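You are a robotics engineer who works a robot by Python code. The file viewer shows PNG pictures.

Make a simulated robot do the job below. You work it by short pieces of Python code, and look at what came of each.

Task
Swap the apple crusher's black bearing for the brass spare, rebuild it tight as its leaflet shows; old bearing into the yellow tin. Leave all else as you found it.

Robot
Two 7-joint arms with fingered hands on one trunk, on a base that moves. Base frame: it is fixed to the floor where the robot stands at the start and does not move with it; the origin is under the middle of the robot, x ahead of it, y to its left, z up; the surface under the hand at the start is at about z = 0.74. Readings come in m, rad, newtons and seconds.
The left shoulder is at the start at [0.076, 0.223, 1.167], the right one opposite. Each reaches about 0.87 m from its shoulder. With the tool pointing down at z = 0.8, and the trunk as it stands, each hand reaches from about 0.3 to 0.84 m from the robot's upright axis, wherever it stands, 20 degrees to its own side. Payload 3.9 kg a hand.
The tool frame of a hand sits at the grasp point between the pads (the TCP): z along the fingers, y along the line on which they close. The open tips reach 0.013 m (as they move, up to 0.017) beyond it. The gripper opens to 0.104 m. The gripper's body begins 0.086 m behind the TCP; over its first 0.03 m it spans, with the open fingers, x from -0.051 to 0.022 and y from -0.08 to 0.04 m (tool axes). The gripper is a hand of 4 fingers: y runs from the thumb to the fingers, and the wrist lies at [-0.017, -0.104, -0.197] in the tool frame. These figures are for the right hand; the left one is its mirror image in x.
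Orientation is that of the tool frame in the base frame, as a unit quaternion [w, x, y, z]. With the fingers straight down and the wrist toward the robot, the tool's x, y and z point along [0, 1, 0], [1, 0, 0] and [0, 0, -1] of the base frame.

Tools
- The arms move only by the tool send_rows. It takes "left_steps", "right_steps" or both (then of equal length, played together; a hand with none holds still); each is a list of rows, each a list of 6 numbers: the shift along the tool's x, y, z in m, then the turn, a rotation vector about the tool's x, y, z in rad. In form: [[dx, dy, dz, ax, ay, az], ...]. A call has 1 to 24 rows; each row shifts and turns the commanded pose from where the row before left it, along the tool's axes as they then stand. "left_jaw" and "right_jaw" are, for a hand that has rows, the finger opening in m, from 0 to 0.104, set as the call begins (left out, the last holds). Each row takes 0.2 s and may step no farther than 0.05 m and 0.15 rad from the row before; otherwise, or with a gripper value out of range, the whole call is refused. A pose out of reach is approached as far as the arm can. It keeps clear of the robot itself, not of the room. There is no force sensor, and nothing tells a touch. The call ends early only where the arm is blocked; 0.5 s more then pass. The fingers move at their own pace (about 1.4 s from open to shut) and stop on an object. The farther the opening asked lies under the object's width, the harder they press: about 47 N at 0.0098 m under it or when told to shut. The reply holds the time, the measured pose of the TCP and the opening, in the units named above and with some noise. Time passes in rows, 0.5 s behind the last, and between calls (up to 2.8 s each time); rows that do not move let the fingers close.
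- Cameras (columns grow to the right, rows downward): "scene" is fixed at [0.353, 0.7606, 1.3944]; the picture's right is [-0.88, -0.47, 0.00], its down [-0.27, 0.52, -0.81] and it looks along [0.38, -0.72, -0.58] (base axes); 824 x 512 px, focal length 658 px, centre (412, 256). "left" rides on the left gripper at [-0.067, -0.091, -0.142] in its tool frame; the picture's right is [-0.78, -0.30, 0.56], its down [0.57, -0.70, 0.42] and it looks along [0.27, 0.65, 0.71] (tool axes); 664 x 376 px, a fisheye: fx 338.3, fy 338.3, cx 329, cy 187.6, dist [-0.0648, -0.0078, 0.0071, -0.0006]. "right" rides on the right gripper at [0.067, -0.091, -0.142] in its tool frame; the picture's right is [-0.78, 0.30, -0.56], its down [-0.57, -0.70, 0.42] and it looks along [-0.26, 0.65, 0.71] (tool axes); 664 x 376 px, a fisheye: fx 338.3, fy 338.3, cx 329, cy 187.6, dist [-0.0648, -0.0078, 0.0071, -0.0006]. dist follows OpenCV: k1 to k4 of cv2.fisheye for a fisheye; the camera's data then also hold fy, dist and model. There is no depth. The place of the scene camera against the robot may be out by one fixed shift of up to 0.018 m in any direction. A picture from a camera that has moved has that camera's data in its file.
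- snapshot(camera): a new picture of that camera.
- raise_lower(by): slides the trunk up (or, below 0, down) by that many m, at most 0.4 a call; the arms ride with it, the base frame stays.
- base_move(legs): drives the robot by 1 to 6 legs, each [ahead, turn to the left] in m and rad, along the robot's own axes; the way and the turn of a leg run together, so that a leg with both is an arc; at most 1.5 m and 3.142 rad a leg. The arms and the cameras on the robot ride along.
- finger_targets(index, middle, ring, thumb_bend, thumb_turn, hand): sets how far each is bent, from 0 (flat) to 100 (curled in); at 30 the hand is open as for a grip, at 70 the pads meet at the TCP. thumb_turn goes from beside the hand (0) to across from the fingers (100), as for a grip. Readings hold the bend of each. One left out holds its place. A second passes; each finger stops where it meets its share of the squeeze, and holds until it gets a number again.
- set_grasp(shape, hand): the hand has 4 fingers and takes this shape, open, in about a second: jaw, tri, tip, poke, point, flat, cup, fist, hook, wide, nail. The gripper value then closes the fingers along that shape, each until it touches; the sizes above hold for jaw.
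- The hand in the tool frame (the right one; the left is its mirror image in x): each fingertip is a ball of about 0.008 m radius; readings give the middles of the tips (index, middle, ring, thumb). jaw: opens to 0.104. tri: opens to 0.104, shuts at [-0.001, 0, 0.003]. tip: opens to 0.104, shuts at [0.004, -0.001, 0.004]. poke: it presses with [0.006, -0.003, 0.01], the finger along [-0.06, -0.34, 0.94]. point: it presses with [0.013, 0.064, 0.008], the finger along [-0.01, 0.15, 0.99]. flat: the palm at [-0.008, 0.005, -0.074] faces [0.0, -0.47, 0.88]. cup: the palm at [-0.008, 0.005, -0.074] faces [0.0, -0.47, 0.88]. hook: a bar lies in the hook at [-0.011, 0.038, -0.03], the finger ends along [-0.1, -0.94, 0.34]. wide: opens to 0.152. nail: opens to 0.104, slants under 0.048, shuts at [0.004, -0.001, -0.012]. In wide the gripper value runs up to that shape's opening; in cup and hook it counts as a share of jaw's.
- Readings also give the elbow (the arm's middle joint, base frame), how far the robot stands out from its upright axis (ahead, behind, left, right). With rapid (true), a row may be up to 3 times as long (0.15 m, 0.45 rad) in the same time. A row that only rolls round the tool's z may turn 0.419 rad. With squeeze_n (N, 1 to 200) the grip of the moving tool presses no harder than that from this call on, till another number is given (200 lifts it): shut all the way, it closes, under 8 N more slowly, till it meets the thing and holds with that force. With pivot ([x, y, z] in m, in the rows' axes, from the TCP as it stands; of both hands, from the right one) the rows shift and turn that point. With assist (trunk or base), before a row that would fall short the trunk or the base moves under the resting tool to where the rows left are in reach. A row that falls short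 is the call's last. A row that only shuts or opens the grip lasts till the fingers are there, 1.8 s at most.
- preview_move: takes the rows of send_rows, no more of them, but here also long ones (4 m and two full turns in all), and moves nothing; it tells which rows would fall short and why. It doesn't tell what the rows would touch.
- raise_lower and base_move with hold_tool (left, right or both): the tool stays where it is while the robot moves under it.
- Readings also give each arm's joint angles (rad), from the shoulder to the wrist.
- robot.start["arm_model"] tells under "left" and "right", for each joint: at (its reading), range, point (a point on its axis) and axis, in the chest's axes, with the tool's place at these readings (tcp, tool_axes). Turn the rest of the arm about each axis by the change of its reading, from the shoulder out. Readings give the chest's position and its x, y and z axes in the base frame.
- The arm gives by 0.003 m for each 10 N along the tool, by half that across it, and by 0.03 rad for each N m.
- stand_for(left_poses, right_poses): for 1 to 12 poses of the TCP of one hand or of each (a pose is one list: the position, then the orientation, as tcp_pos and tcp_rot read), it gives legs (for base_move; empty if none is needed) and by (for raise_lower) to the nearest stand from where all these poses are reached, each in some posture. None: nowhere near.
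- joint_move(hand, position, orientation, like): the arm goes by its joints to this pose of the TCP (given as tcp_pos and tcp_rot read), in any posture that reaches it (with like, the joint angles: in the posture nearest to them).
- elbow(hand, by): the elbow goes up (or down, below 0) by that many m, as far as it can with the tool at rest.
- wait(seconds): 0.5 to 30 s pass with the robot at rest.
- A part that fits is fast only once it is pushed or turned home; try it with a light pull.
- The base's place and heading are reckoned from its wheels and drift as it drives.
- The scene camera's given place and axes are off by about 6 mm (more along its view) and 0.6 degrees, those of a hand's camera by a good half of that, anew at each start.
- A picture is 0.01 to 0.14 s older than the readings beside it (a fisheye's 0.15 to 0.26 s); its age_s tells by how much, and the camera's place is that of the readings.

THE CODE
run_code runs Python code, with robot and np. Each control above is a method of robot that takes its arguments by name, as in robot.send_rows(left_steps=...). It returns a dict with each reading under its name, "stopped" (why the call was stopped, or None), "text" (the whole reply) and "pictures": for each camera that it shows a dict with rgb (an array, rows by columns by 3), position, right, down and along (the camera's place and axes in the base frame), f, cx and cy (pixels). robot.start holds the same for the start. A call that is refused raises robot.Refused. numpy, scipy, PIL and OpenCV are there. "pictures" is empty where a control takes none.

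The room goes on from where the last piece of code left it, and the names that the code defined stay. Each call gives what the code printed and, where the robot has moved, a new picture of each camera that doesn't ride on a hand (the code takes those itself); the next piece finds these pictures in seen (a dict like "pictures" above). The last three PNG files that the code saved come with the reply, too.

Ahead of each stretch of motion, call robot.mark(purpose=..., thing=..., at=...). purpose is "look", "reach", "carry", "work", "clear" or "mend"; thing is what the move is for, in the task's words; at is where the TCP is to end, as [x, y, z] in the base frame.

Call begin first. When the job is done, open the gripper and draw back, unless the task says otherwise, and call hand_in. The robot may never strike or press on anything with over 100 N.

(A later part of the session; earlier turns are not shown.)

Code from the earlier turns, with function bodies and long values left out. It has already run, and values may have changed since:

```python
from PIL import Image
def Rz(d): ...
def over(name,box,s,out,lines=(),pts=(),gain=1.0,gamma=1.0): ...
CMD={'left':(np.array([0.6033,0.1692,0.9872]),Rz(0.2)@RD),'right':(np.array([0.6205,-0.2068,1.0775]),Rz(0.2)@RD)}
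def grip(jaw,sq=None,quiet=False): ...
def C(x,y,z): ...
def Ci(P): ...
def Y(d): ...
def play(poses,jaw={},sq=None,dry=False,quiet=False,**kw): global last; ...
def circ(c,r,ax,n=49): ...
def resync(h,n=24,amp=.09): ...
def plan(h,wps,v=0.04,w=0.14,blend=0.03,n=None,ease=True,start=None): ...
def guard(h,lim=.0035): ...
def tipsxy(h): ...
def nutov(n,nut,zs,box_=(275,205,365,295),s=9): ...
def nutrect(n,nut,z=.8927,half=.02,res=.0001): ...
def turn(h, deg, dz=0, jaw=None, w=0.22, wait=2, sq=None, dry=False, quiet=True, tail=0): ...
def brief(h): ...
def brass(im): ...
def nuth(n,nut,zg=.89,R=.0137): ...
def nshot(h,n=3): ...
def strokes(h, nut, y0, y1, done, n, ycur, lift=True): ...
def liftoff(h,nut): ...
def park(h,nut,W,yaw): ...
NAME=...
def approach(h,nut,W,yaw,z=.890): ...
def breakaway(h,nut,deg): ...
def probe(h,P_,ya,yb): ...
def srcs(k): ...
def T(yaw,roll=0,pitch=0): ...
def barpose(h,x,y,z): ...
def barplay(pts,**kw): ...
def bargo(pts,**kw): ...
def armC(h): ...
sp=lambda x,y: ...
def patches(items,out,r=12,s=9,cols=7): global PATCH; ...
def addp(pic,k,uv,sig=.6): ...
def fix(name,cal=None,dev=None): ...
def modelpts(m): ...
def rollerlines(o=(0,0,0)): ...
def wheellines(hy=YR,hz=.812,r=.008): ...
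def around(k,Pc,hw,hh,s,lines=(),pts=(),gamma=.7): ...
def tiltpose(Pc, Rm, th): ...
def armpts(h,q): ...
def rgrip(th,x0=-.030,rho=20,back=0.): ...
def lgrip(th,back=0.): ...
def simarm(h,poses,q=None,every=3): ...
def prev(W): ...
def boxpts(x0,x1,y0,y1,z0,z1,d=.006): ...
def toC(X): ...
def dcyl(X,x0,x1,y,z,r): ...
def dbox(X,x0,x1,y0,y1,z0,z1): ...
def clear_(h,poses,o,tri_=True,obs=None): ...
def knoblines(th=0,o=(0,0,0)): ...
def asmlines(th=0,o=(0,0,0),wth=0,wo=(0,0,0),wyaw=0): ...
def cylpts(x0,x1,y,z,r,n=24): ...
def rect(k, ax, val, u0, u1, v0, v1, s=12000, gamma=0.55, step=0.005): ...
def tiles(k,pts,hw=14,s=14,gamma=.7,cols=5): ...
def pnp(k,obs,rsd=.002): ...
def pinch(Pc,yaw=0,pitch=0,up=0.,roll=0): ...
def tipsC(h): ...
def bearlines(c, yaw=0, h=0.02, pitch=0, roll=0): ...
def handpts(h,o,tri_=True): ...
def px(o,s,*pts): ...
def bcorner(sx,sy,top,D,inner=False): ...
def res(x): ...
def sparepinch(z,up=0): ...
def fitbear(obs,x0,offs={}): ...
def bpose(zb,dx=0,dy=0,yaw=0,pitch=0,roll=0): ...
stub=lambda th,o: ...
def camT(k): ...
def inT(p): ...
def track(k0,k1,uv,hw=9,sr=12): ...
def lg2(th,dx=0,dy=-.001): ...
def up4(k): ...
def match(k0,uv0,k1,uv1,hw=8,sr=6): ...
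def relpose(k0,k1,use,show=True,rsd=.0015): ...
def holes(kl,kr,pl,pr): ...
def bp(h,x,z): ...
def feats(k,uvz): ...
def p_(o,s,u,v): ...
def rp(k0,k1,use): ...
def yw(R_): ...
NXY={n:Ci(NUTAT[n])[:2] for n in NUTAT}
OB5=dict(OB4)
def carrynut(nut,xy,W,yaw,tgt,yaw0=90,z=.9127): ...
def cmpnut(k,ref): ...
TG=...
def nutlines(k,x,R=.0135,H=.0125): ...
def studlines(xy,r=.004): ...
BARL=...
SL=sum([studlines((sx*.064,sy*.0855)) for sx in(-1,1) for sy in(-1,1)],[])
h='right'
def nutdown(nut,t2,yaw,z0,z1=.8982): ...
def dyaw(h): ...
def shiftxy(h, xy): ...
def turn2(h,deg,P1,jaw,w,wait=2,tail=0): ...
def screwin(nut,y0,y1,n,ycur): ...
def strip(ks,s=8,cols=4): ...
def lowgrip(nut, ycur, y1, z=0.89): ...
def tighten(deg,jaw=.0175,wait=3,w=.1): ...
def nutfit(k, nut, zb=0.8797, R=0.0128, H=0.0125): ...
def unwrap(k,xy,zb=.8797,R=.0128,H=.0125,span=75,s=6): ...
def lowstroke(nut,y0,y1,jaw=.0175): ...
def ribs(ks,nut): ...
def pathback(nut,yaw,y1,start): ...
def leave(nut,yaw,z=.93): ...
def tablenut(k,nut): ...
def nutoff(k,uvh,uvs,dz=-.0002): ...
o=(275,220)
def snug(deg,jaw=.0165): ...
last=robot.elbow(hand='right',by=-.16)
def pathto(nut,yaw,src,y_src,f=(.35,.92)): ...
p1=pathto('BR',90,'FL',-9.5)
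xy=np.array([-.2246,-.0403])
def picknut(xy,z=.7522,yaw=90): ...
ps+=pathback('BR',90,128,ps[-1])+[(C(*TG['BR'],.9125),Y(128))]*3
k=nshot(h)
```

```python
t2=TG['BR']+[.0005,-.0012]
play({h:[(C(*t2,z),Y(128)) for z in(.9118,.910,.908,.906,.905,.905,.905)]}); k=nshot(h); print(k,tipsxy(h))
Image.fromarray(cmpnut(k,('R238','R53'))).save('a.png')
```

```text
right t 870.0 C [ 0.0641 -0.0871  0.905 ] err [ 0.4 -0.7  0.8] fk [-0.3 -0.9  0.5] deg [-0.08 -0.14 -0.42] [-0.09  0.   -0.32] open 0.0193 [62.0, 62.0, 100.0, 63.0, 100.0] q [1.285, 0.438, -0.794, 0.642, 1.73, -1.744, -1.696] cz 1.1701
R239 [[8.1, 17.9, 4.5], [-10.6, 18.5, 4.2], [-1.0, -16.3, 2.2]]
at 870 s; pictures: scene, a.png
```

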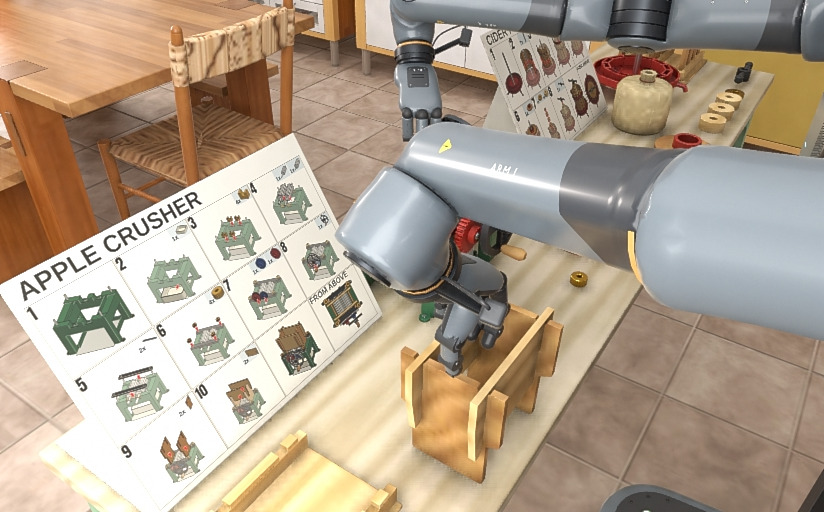

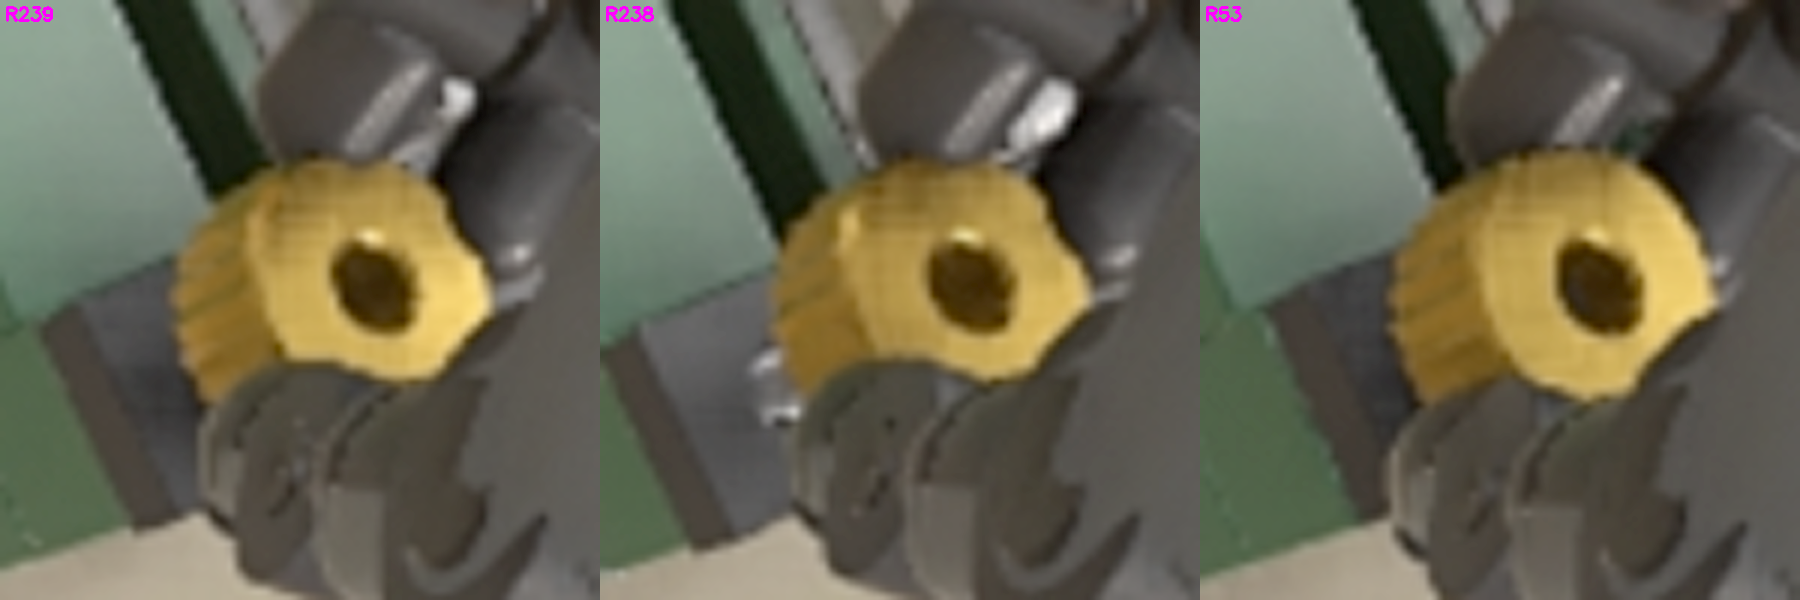

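```python
robot.mark(purpose='work',thing=NAME['BR'],at=list(C(*TG['BR'],.890)))
nutdown('BR',t2,128,.905,.8972)
turn(h,-233,dz=-.0015,jaw=.0185,sq=200,w=.25,wait=1,tail=1); brief(h); guard(h,.0045); k=nshot(h); print(k,last['right_elbow'],last['chest position'])
Image.fromarray(strip(['R239',k,'R225'],s=10,cols=3)).save('a.png')
```

```text
right t 871.1 yaw 128 z 0.8972 err [ 0.3 -2.   2.6] dyaw -0.28 open 0.0192 [[8.1, 17.9, 4.5], [-10.6, 18.5, 4.2], [0.1, -17.3, 2.4]]
right t 876.0 yaw -105 z 0.8957 err [-0.3  0.6  1.5] dyaw 0.02 open 0.0203 [[8.1, 17.9, 4.5], [-11.3, 15.9, 2.4], [-0.7, -17.6, 2.3]]
R240 [0.5003, -0.2074, 1.1325] [0.1259, 0.0012, 1.1729]
at 876 s; pictures: scene, a.png
```

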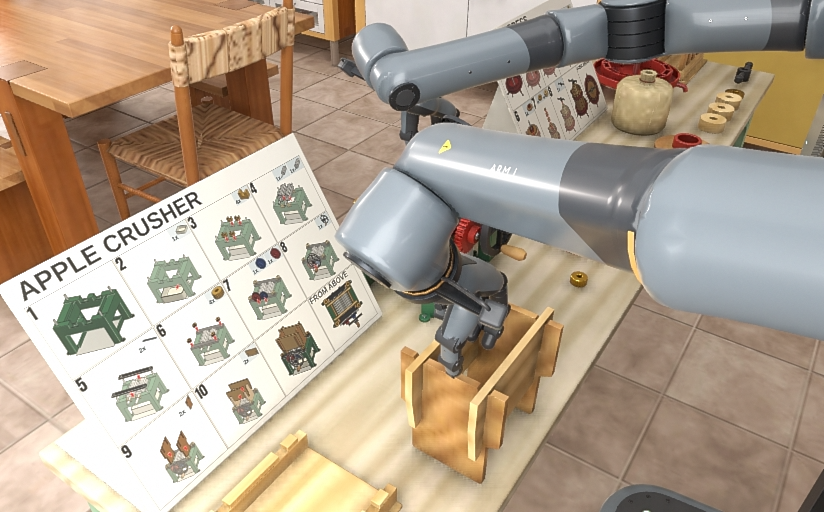

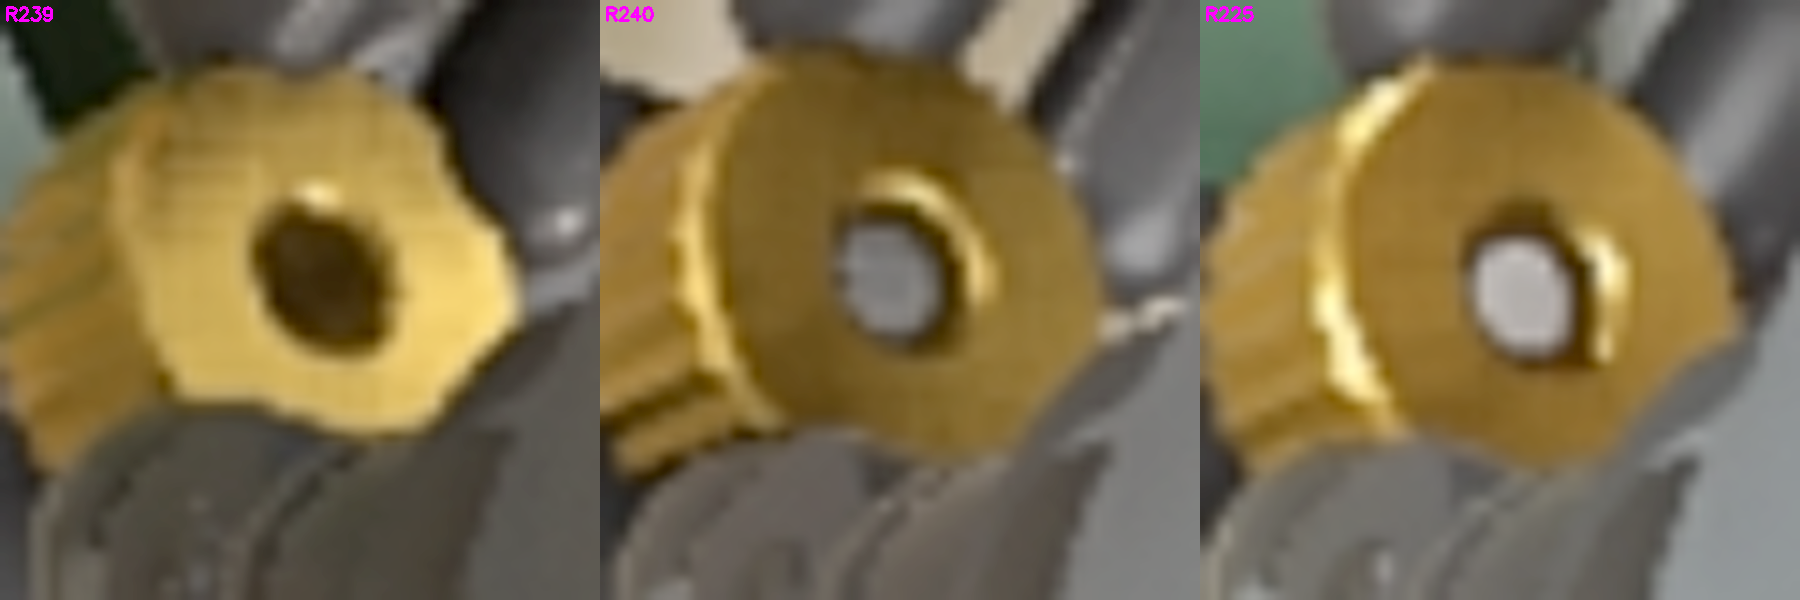

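```python
ks=screwin('BR',-105,120,6,-105); print(last['right_elbow'],last['chest position'])
Image.fromarray(strip([k]+ks+['R45'])).save('a.png')
```

```text
R241 right t 886.7 yaw -105 z 0.8948 err [-0.5 -0.5  1.4] dyaw -0.33 open 0.0206 [[8.0, 16.7, 3.5], [-11.5, 17.1, 2.8], [0.0, -20.5, 3.0]]
R242 right t 897.5 yaw -105 z 0.8948 err [0.5 1.1 1.4] dyaw -0.19 open 0.0195 [[8.1, 17.1, 3.9], [-10.8, 16.2, 3.0], [0.0, -17.0, 3.3]]
R243 right t 908.5 yaw -105 z 0.8948 err [-0.3 -0.2  1.9] dyaw -0.46 open 0.0203 [[8.1, 16.6, 3.3], [-10.6, 16.1, 3.1], [0.3, -18.4, 4.1]]
R244 right t 919.5 yaw -105 z 0.8948 err [-0.6 -0.2  0.9] dyaw -0.18 open 0.0204 [[7.6, 17.3, 4.5], [-10.4, 16.2, 3.0], [-1.5, -19.6, 2.6]]
R245 right t 930.7 yaw -105 z 0.8948 err [-0.6 -0.4  1.8] dyaw -0.12 open 0.0193 [[8.3, 17.4, 3.6], [-11.3, 16.0, 2.9], [-0.7, -20.5, 3.2]]
R246 right t 941.7 yaw -105 z 0.8948 err [-1.2  0.7  0.6] dyaw 0.04 open 0.0202 [[8.0, 16.4, 3.7], [-11.1, 16.6, 3.0], [-0.6, -21.0, 2.9]]
[0.5009, -0.2028, 1.1376] [0.1263, 0.0012, 1.1802]
at 942 s; pictures: scene, a.png
```

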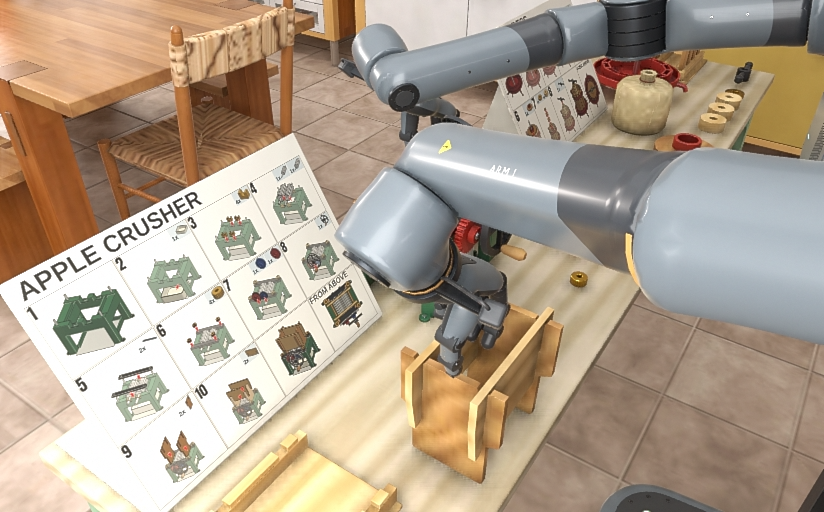

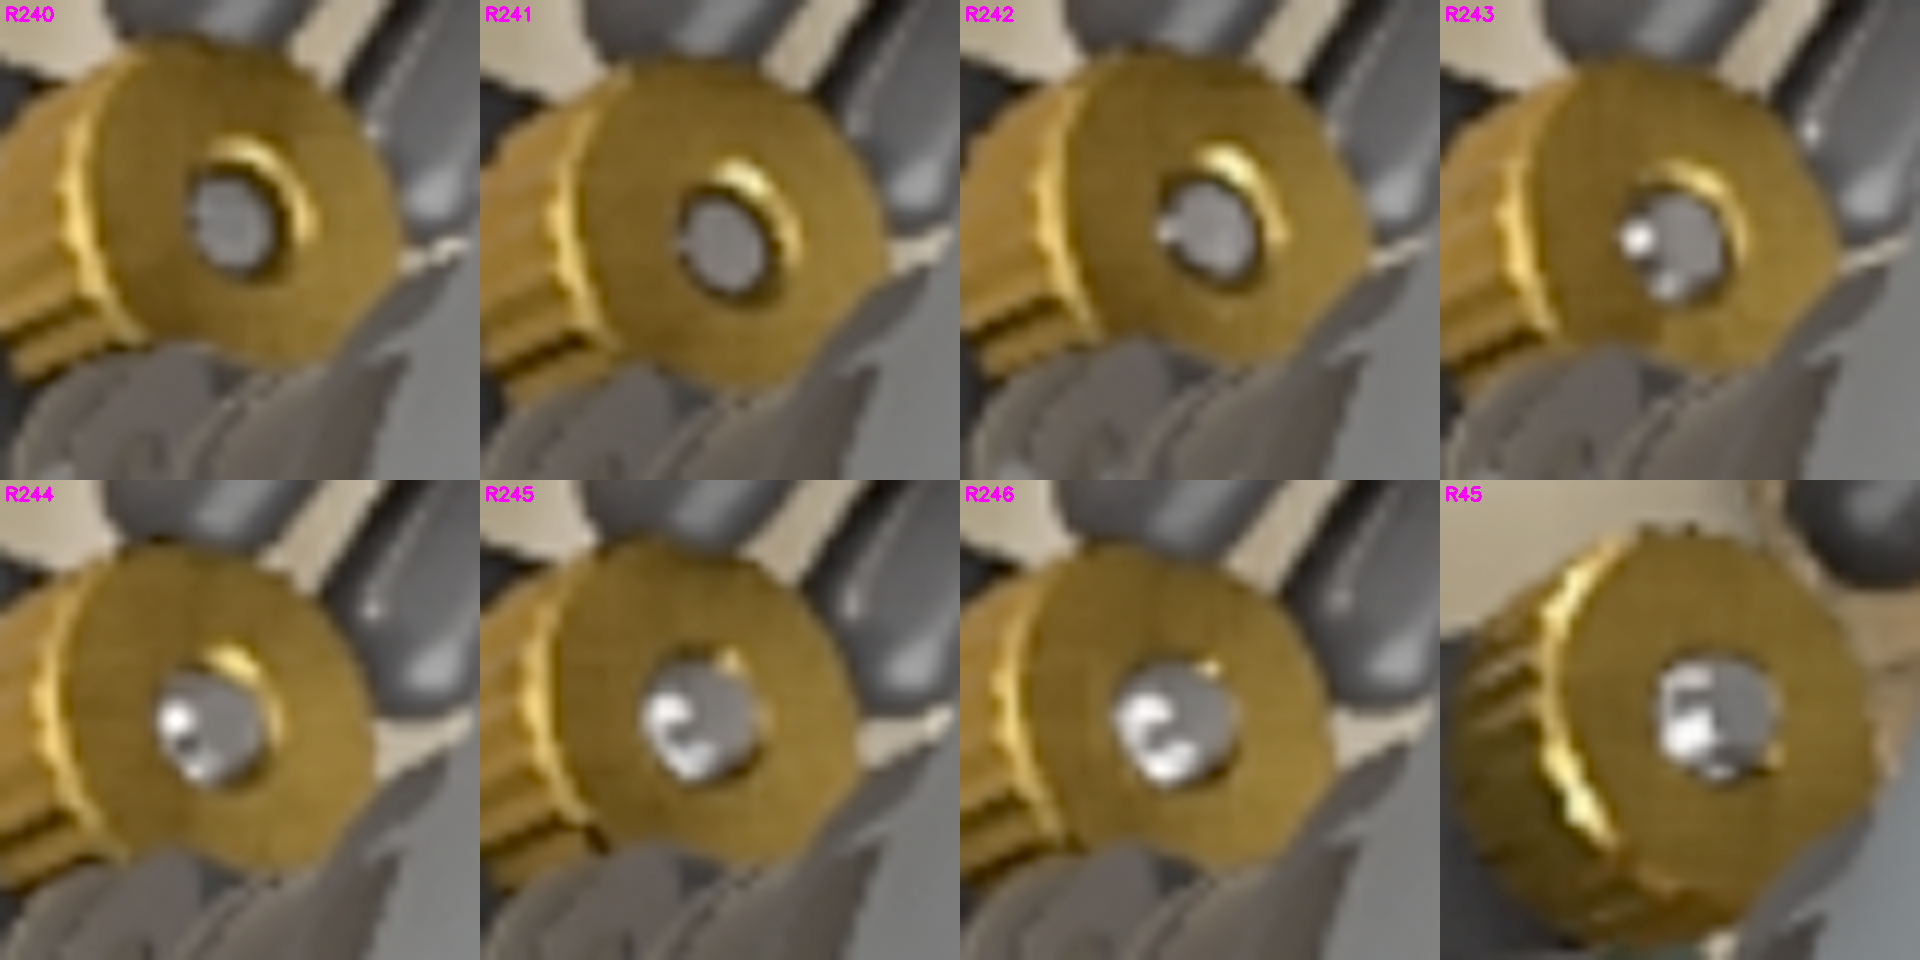

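```python
lowgrip('BR',-105,15); k0=nshot(h)
kk=snug(59.5)
Image.fromarray(ribs([k0]+kk+['R45'],'BR')).save('a.png')
Image.fromarray(np.hstack([over(n,(280,225,360,305),6,None,gamma=.7) for n in [k0]+kk+['R45']])).save('b.png')
```

```text
right t 945.7 yaw 15 z 0.8900 err [ 0.3 -1.1  2. ] dyaw -0.20 open 0.0351 [[9.6, 27.5, 3.9], [-11.4, 25.7, 3.8], [0.4, -27.3, 3.7]]
right t 949.6 yaw -38 z 0.8900 err [-2.5 -1.6  0.2] dyaw -0.04 open 0.0193 [[8.3, 18.7, 3.9], [-11.2, 12.9, 1.8], [-1.5, -16.5, 1.9]]
right t 950.5 yaw -45 z 0.8900 err [-3.3 -1.2 -0. ] dyaw 0.13 open 0.0194 [[8.3, 18.7, 3.9], [-11.4, 14.1, 2.0], [-0.9, -17.1, 2.5]]
at 951 s; pictures: scene, a.png, b.png
```

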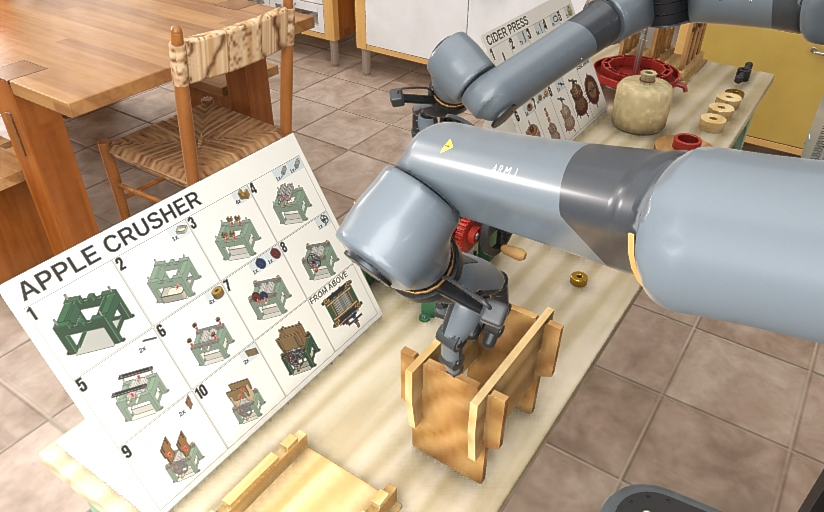

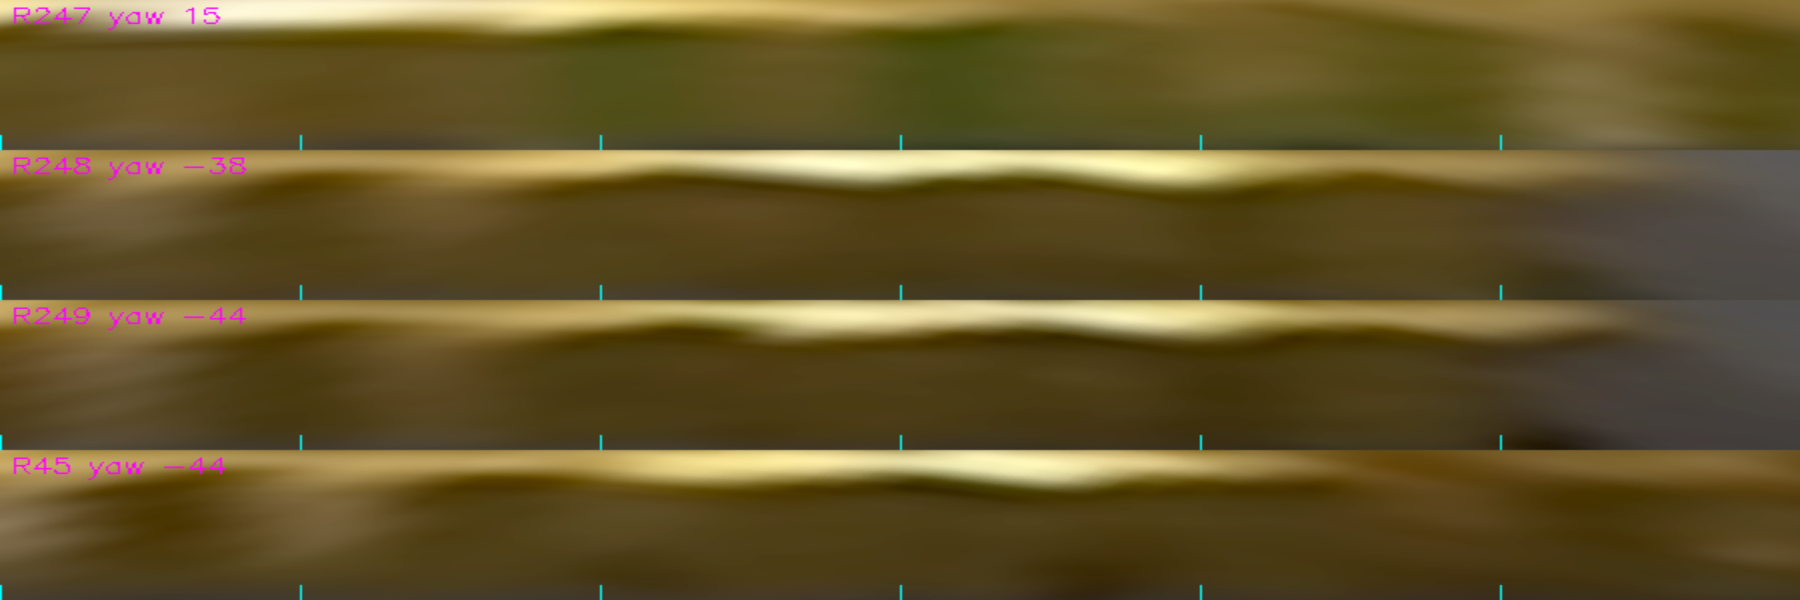

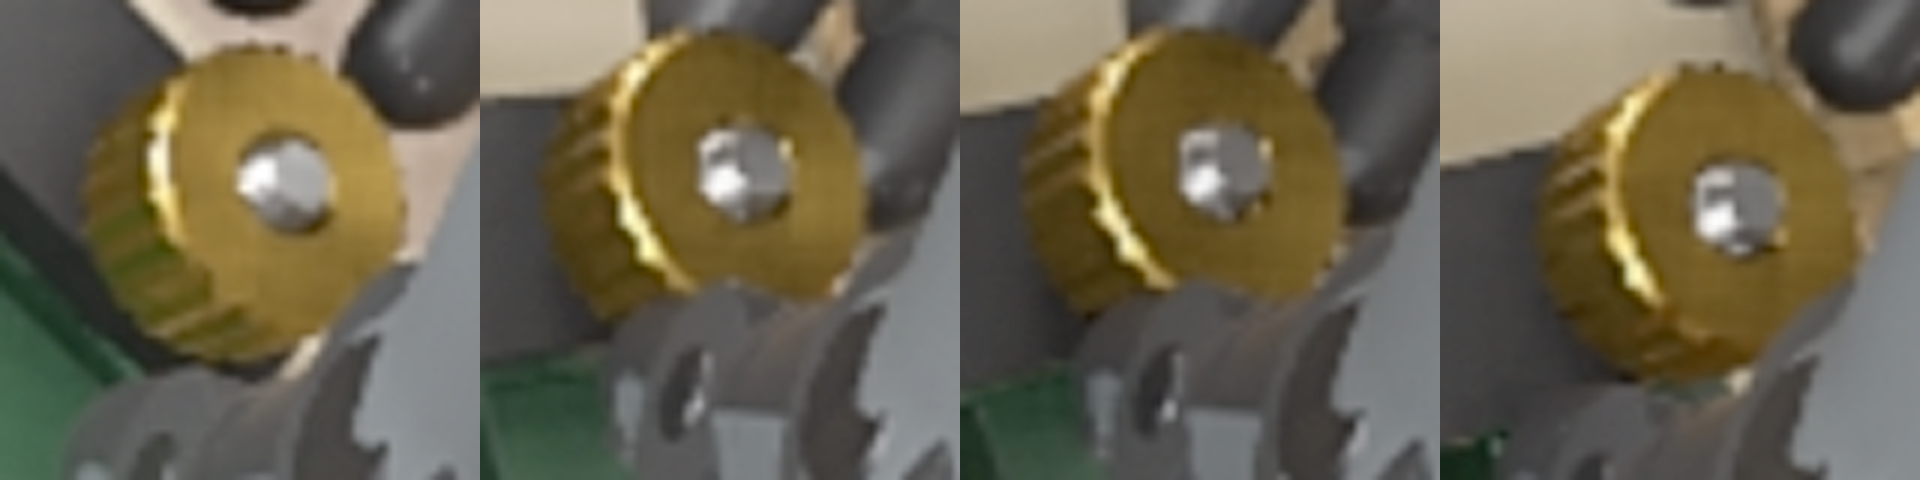

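```python
turn2(h,59.5,C(*TG['BR'],.890),.037,.2); guard(h); k1=nshot(h)
kk2=snug(44.5)
Image.fromarray(ribs([k0,k1]+kk2,'BR')).save('a.png')
Image.fromarray(np.hstack([over(n,(280,225,360,305),6,None,gamma=.7) for n in [k1]+kk2+['R45']])).save('b.png')
```

```text
right t 957.2 yaw -23 z 0.8900 err [ 0.4 -0.3  2.7] dyaw 0.15 open 0.019 [[8.0, 16.7, 4.6], [-11.3, 19.4, 5.5], [-0.7, -19.4, 3.8]]
right t 958.3 yaw -30 z 0.8900 err [-0.8 -1.5  1. ] dyaw -0.21 open 0.018 [[8.0, 16.7, 4.6], [-11.7, 16.6, 3.8], [1.4, -19.1, 3.2]]
at 958 s; pictures: scene, a.png, b.png
```

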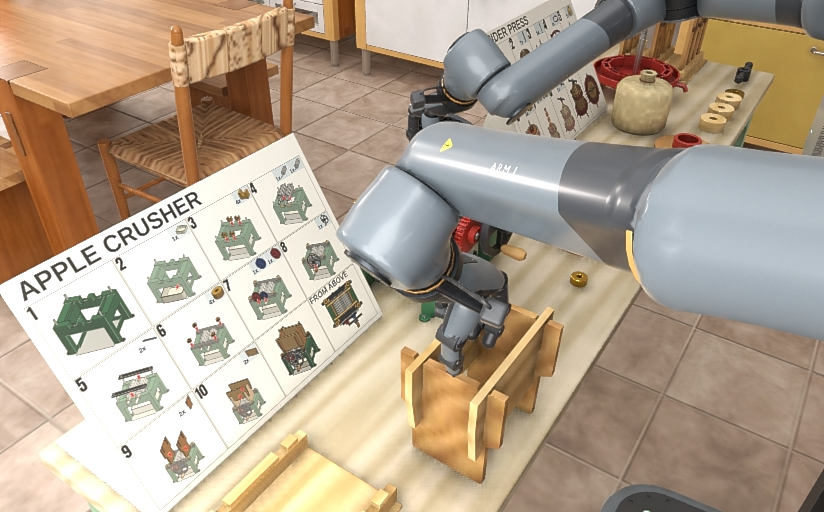

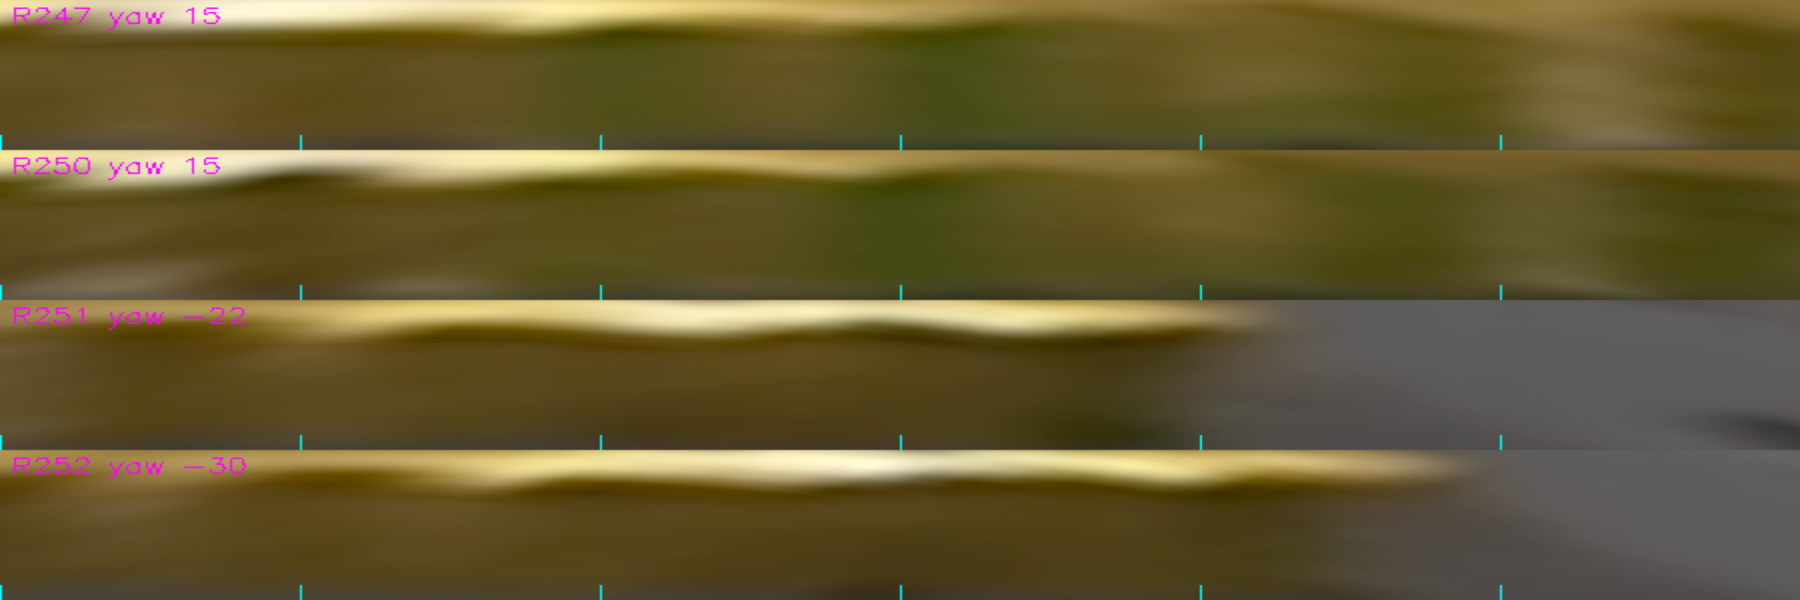

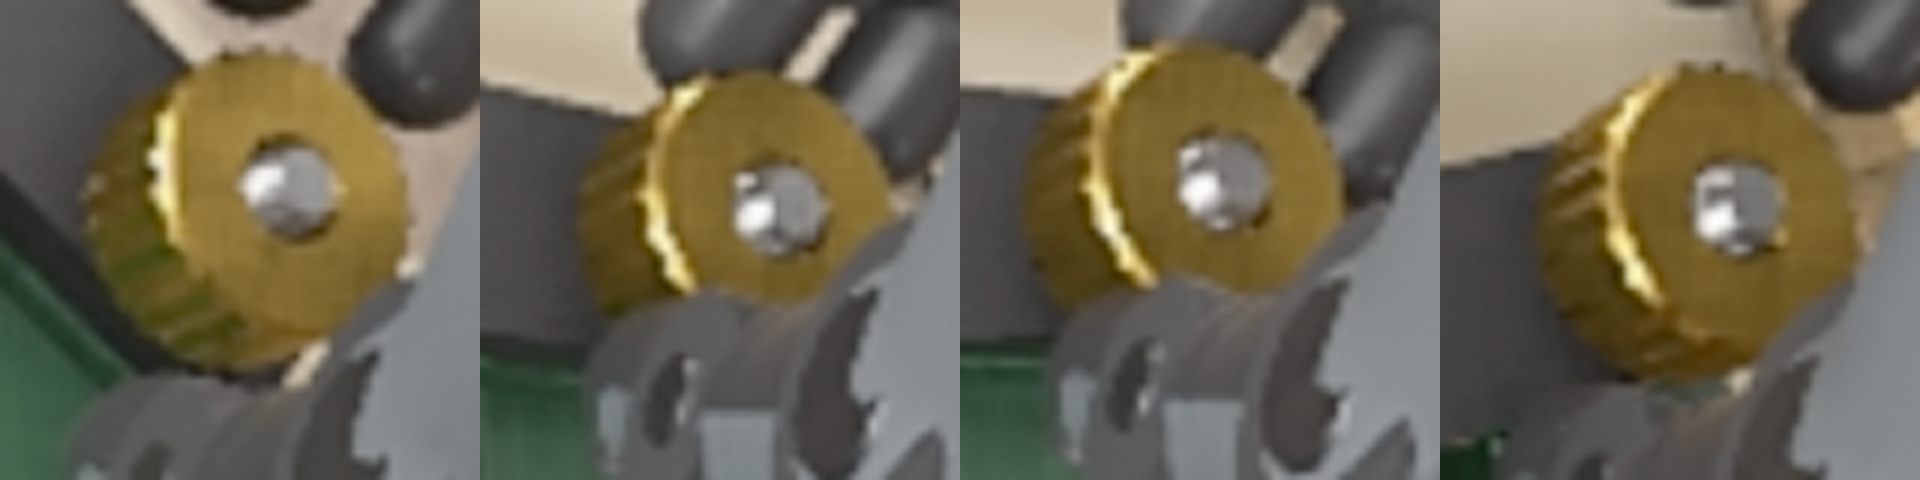

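```python
kk3=[kk2[1]]
for i in range(2):
    P_,R_=CMD[h]; play({h:[(P_,Rz(-a)@R_) for a in(3.5,7,7)]},quiet=True); brief(h); kk3.append(nshot(h))
Image.fromarray(ribs(kk3+[kk[1]],'BR')).save('a.png')
Image.fromarray(np.hstack([over(n,(280,225,360,305),6,None,gamma=.6) for n in kk3+[kk[1]]])).save('b.png')
```

```text
right t 959.4 yaw -37 z 0.8900 err [-0.9 -1.4  0.3] dyaw -0.12 open 0.018 [[8.0, 16.7, 4.6], [-11.7, 16.6, 3.8], [-1.4, -19.3, 3.0]]
right t 960.5 yaw -44 z 0.8900 err [-2.3 -1.   0.3] dyaw -0.06 open 0.0175 [[8.0, 16.7, 4.6], [-10.7, 14.0, 2.7], [-1.1, -17.8, 3.7]]
at 961 s; pictures: scene, a.png, b.png
```

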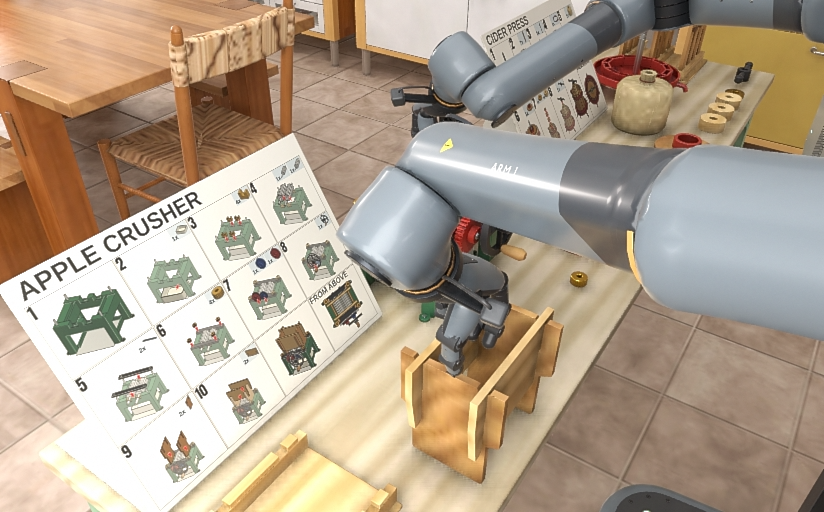

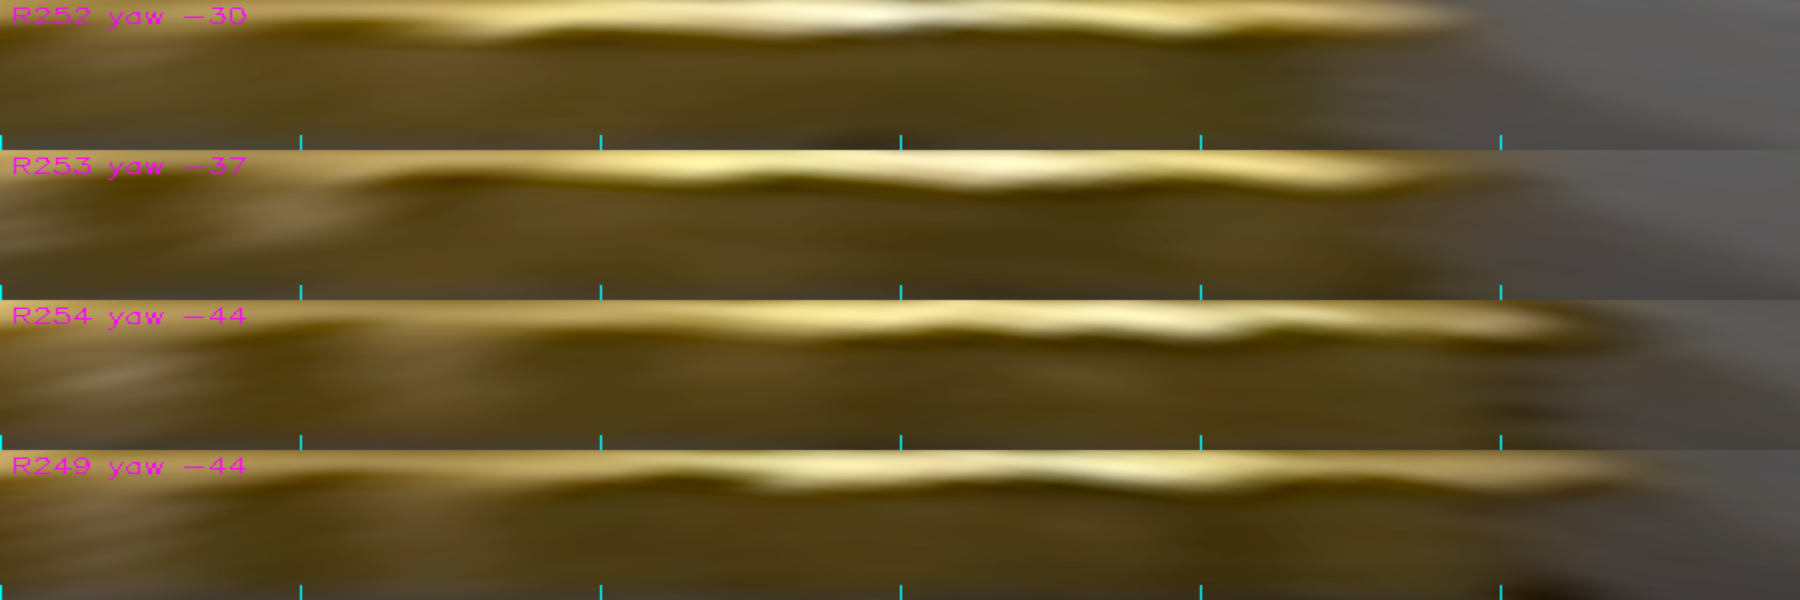

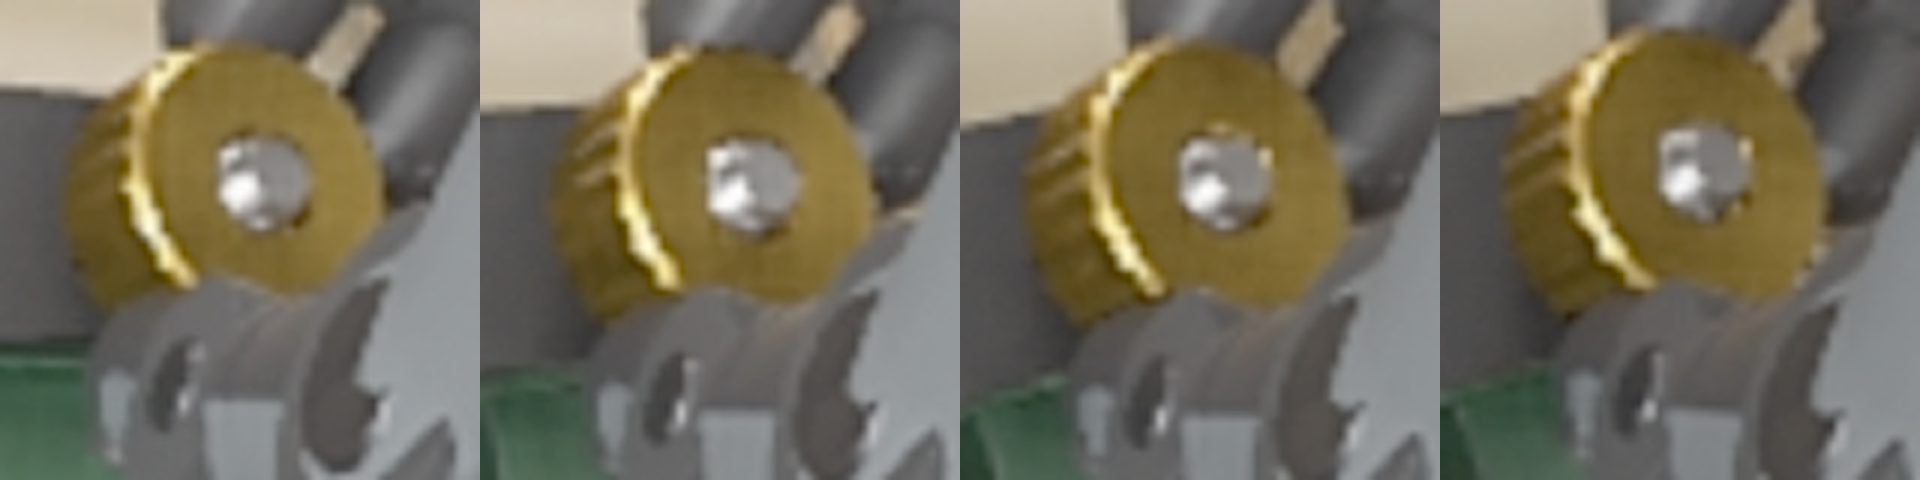

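```python
leave('BR',-44,.935); print(last['right_elbow'],last['right_joint angles'])
def pathto2(nut,yaw,y_src):
    xy=NXY[nut]
    W=[(C(.0,-.105,.95),Y(y_src+(yaw-y_src)*.3)),(C(-.17,-.125,.94),Y(y_src+(yaw-y_src)*.9)),(C(*xy,.88),Y(yaw)),(C(*xy,.775),Y(yaw))]
    return plan(h,W,blend=.04)
def pathback2(nut,yaw,y1,start):
    xy=NXY[nut]; t=TG[nut]
    W=[(C(*xy,.83),Y(yaw)),(C(xy[0],xy[1]-.005,.92),Y(yaw+(y1-yaw)*.25)),(C(-.15,-.115,.955),Y(yaw+(y1-yaw)*.6)),(C(*t,.95),Y(y1-(y1-yaw)*.05)),(C(*t,.9157),Y(y1))]
    return plan(h,W,blend=.04,start=start)
p1=pathto2('FR',90,-44); p2=pathback2('FR',90,210,p1[-1]); simarm(h,p1+p2,every=4); prev({h:p1+p2}); clear_(h,p1+[(C(*NXY['FR'],.753),Y(90))],.037,True,obs=OB5); clear_(h,p2,.02,True,obs=OB5)
```

```text
right t 963.0 yaw -44 z 0.9350 err [-0.2 -1.7 -1.6] dyaw -0.16 open 0.0367 [[8.4, 26.1, 3.6], [-11.2, 26.1, 3.3], [0.1, -28.0, 2.9]]
[0.4797, -0.3328, 1.1669] [1.333, 0.761, -1.415, 1.637, 0.902, -1.649, 2.046]
right 0 [ 0.057 -0.088  0.936] e 0.0000 [ 1.35  0.81 -1.4   1.71  0.91 -1.64  1.99] elb [-0.214 -0.334  1.165] wr [-0.034 -0.034  1.133]
right 4 [ 0.007 -0.102  0.947] e 0.0000 [ 1.28  1.12 -1.4   2.08  0.82 -1.34  1.64] elb [-0.257 -0.413  1.184] wr [-0.099 -0.102  1.143]
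right 8 [-0.054 -0.111  0.947] e 0.0000 [ 1.22  1.4  -1.4   2.32  0.85 -0.96  1.19] elb [-0.314 -0.467  1.205] wr [-0.145 -0.165  1.143]
right 12 [-0.119 -0.119  0.943] e 0.0002 [ 1.14  1.6  -1.33  2.46  1.19 -0.68  0.5 ] elb [-0.363 -0.494  1.223] wr [-0.169 -0.212  1.14 ]
right 16 [-0.196 -0.12   0.912] e 0.0002 [ 0.05  0.38 -0.13  2.46  1.02 -1.86 -0.53] elb [-0.451 -0.338  0.898] wr [-0.192 -0.226  1.108]
right 20 [-0.225 -0.114  0.783] e 0.0000 [-0.2   0.31 -0.27  2.3   0.83 -1.65 -0.93] elb [-0.532 -0.324  0.89 ] wr [-0.209 -0.219  0.979]
right 24 [-0.225 -0.116  0.863] e 0.0000 [-0.03  0.32 -0.18  2.4   1.05 -1.92 -0.87] elb [-0.478 -0.325  0.89 ] wr [-0.189 -0.215  1.06 ]
right 28 [-0.202 -0.118  0.93 ] e 0.0000 [ 0.38  0.67 -0.25  2.23  1.67 -1.96 -1.01] elb [-0.354 -0.392  0.967] wr [-0.118 -0.183  1.126]
right 32 [-0.144 -0.111  0.951] e 0.0000 [ 0.89  0.86 -0.67  1.88  1.98 -1.96 -1.52] elb [-0.26  -0.389  1.08 ] wr [-0.039 -0.123  1.148]
right 36 [-0.08  -0.091  0.951] e 0.0000 [ 1.43  0.77 -1.28  1.51  2.1  -1.95 -2.21] elb [-0.207 -0.316  1.188] wr [ 0.015 -0.046  1.147]
right 39 [-0.064 -0.086  0.916] e 0.0001 [ 1.47  0.67 -1.41  1.43  1.99 -1.94 -2.48] elb [-0.2   -0.287  1.185] wr [ 0.018 -0.019  1.112]
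40 ['every row is in reach']
right {'red': (0.0925, 11), 'frame': (0.0557, 0), 'studs': (0.0309, 0), 'hopper': (0.2282, 22), 'table': (0.0015, 22), 'lroll': (0.0801, 0), 'wheel': (0.0311, 12), 'hub': (0.0528, 22), 'knob': (0.0376, 20), 'rroll': (0.0449, 0), 'ring': (0.003, 22), 'leaflet': (9.0, 0)}
right {'red': (0.0656, 17), 'frame': (0.035, 17), 'studs': (0.0098, 17), 'hopper': (0.2269, 2), 'table': (0.0433, 0), 'lroll': (0.0723, 17), 'wheel': (0.0158, 17), 'hub': (0.0514, 17), 'knob': (0.0376, 0), 'rroll': (0.0312, 17), 'ring': (0.0259, 0), 'leaflet': (9.0, 0)}
at 963 s; pictures: scene
```

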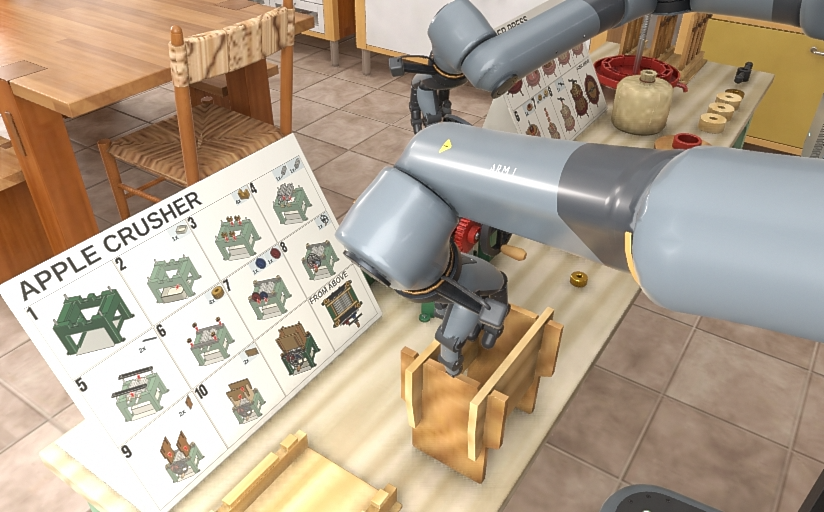

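```python
robot.mark(purpose='reach',thing=NAME['FR'],at=list(C(*NXY['FR'],.753)))
last=robot.elbow(hand='right',by=-.14); print(last['right_elbow'],last['right_joint angles']); resync(h,16)
xy=NXY['FR']+[0,.002]
W=[(C(.03,-.11,.945),Y(5)),(C(-.09,-.135,.935),Y(80)),(C(-.2,-.125,.90),Y(92)),(C(*xy,.85),Y(90)),(C(*xy,.775),Y(90))]
p1=plan(h,W,blend=.04); simarm(h,p1,every=3); clear_(h,p1,.037,True,obs=OB5); assert play({h:p1},dry=True)
```

```text
[0.449, -0.288, 1.0398] [0.89, 0.438, -0.806, 1.517, 0.29, -1.895, 1.646]
resync right 16 [-0.1  0.1  0.8] [ 0.08 -0.   -0.1 ] res 0.00016
right 0 [ 0.061 -0.088  0.937] e 0.0000 [ 0.9   0.47 -0.79  1.58  0.31 -1.9   1.58] elb [-0.245 -0.288  1.026] wr [-0.03  -0.034  1.133]
right 3 [ 0.044 -0.1    0.941] e 0.0000 [ 0.78  0.65 -0.75  1.82  0.41 -1.69  1.27] elb [-0.267 -0.345  1.022] wr [-0.061 -0.088  1.138]
right 6 [ 0.023 -0.111  0.944] e 0.0000 [ 0.68  0.81 -0.67  1.98  0.59 -1.47  0.91] elb [-0.294 -0.394  1.027] wr [-0.078 -0.142  1.14 ]
right 9 [-0.013 -0.119  0.941] e 0.0000 [ 0.57  0.95 -0.57  2.11  0.86 -1.28  0.52] elb [-0.324 -0.433  1.038] wr [-0.093 -0.189  1.138]
right 12 [-0.051 -0.127  0.938] e 0.0000 [ 0.5   1.06 -0.48  2.16  1.21 -1.19  0.05] elb [-0.345 -0.459  1.053] wr [-0.096 -0.223  1.135]
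right 15 [-0.105 -0.133  0.93 ] e 0.0000 [ 0.43  1.12 -0.4   2.21  1.52 -1.23 -0.4 ] elb [-0.362 -0.473  1.062] wr [-0.107 -0.238  1.126]
right 18 [-0.209 -0.12   0.882] e 0.0000 [ 0.18  1.19 -0.41  2.46  1.47 -1.14 -0.51] elb [-0.415 -0.495  1.058] wr [-0.19  -0.225  1.079]
right 21 [-0.225 -0.112  0.783] e 0.0000 [ 0.08  1.07 -0.63  2.35  1.18 -1.02 -0.58] elb [-0.44  -0.48   1.016] wr [-0.209 -0.217  0.979]
right 22 [-0.225 -0.112  0.775] e 0.0002 [ 0.07  1.06 -0.65  2.34  1.17 -1.01 -0.59] elb [-0.441 -0.479  1.013] wr [-0.209 -0.217  0.972]
right {'red': (0.0951, 22), 'frame': (0.0488, 15), 'studs': (0.0262, 15), 'hopper': (0.2262, 22), 'table': (0.0235, 22), 'lroll': (0.0802, 0), 'wheel': (0.0271, 16), 'hub': (0.0516, 22), 'knob': (0.0359, 21), 'rroll': (0.045, 0), 'ring': (0.0113, 22), 'leaflet': (9.0, 0)}
23 rows: ok
at 964 s; pictures: scene
```

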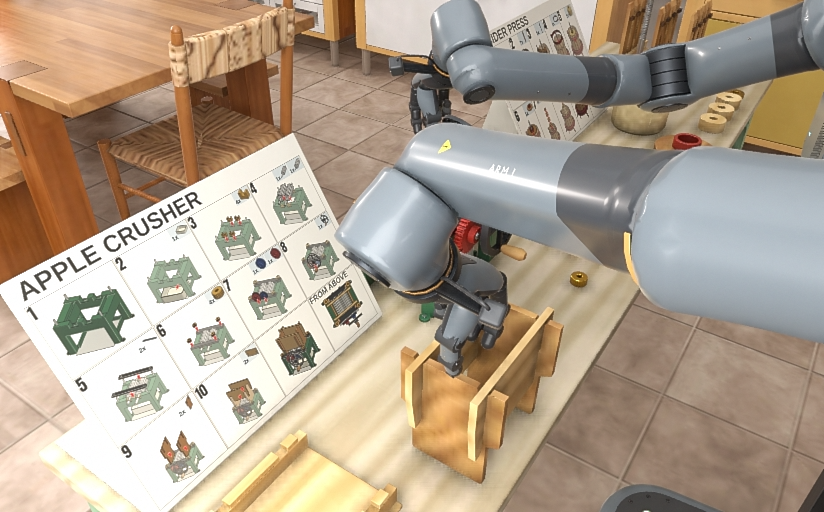

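```python
play({h:p1+[p1[-1]]},quiet=True); brief(h); print(last['right_joint angles']); k=nshot(h)
xy2=tablenut(k,'FR'); print(k,xy2.round(4),NXY['FR'].round(4))
Image.fromarray(around(k,C(*xy2,.753),160,120,4,[circ((*xy2,.753),.0132,2)])).save('b.png')
```

```text
right t 969.3 yaw 90 z 0.7750 err [ 1.4  0.2 -0.5] dyaw 0.08 open 0.0367 [[8.4, 26.1, 3.6], [-11.2, 26.1, 3.3], [-0.5, -27.1, 3.2]]
[0.106, 1.072, -0.721, 2.293, 1.159, -0.953, -0.604]
R255 [-0.2234 -0.1114] [-0.2254 -0.1142]
at 969 s; pictures: scene, b.png
```

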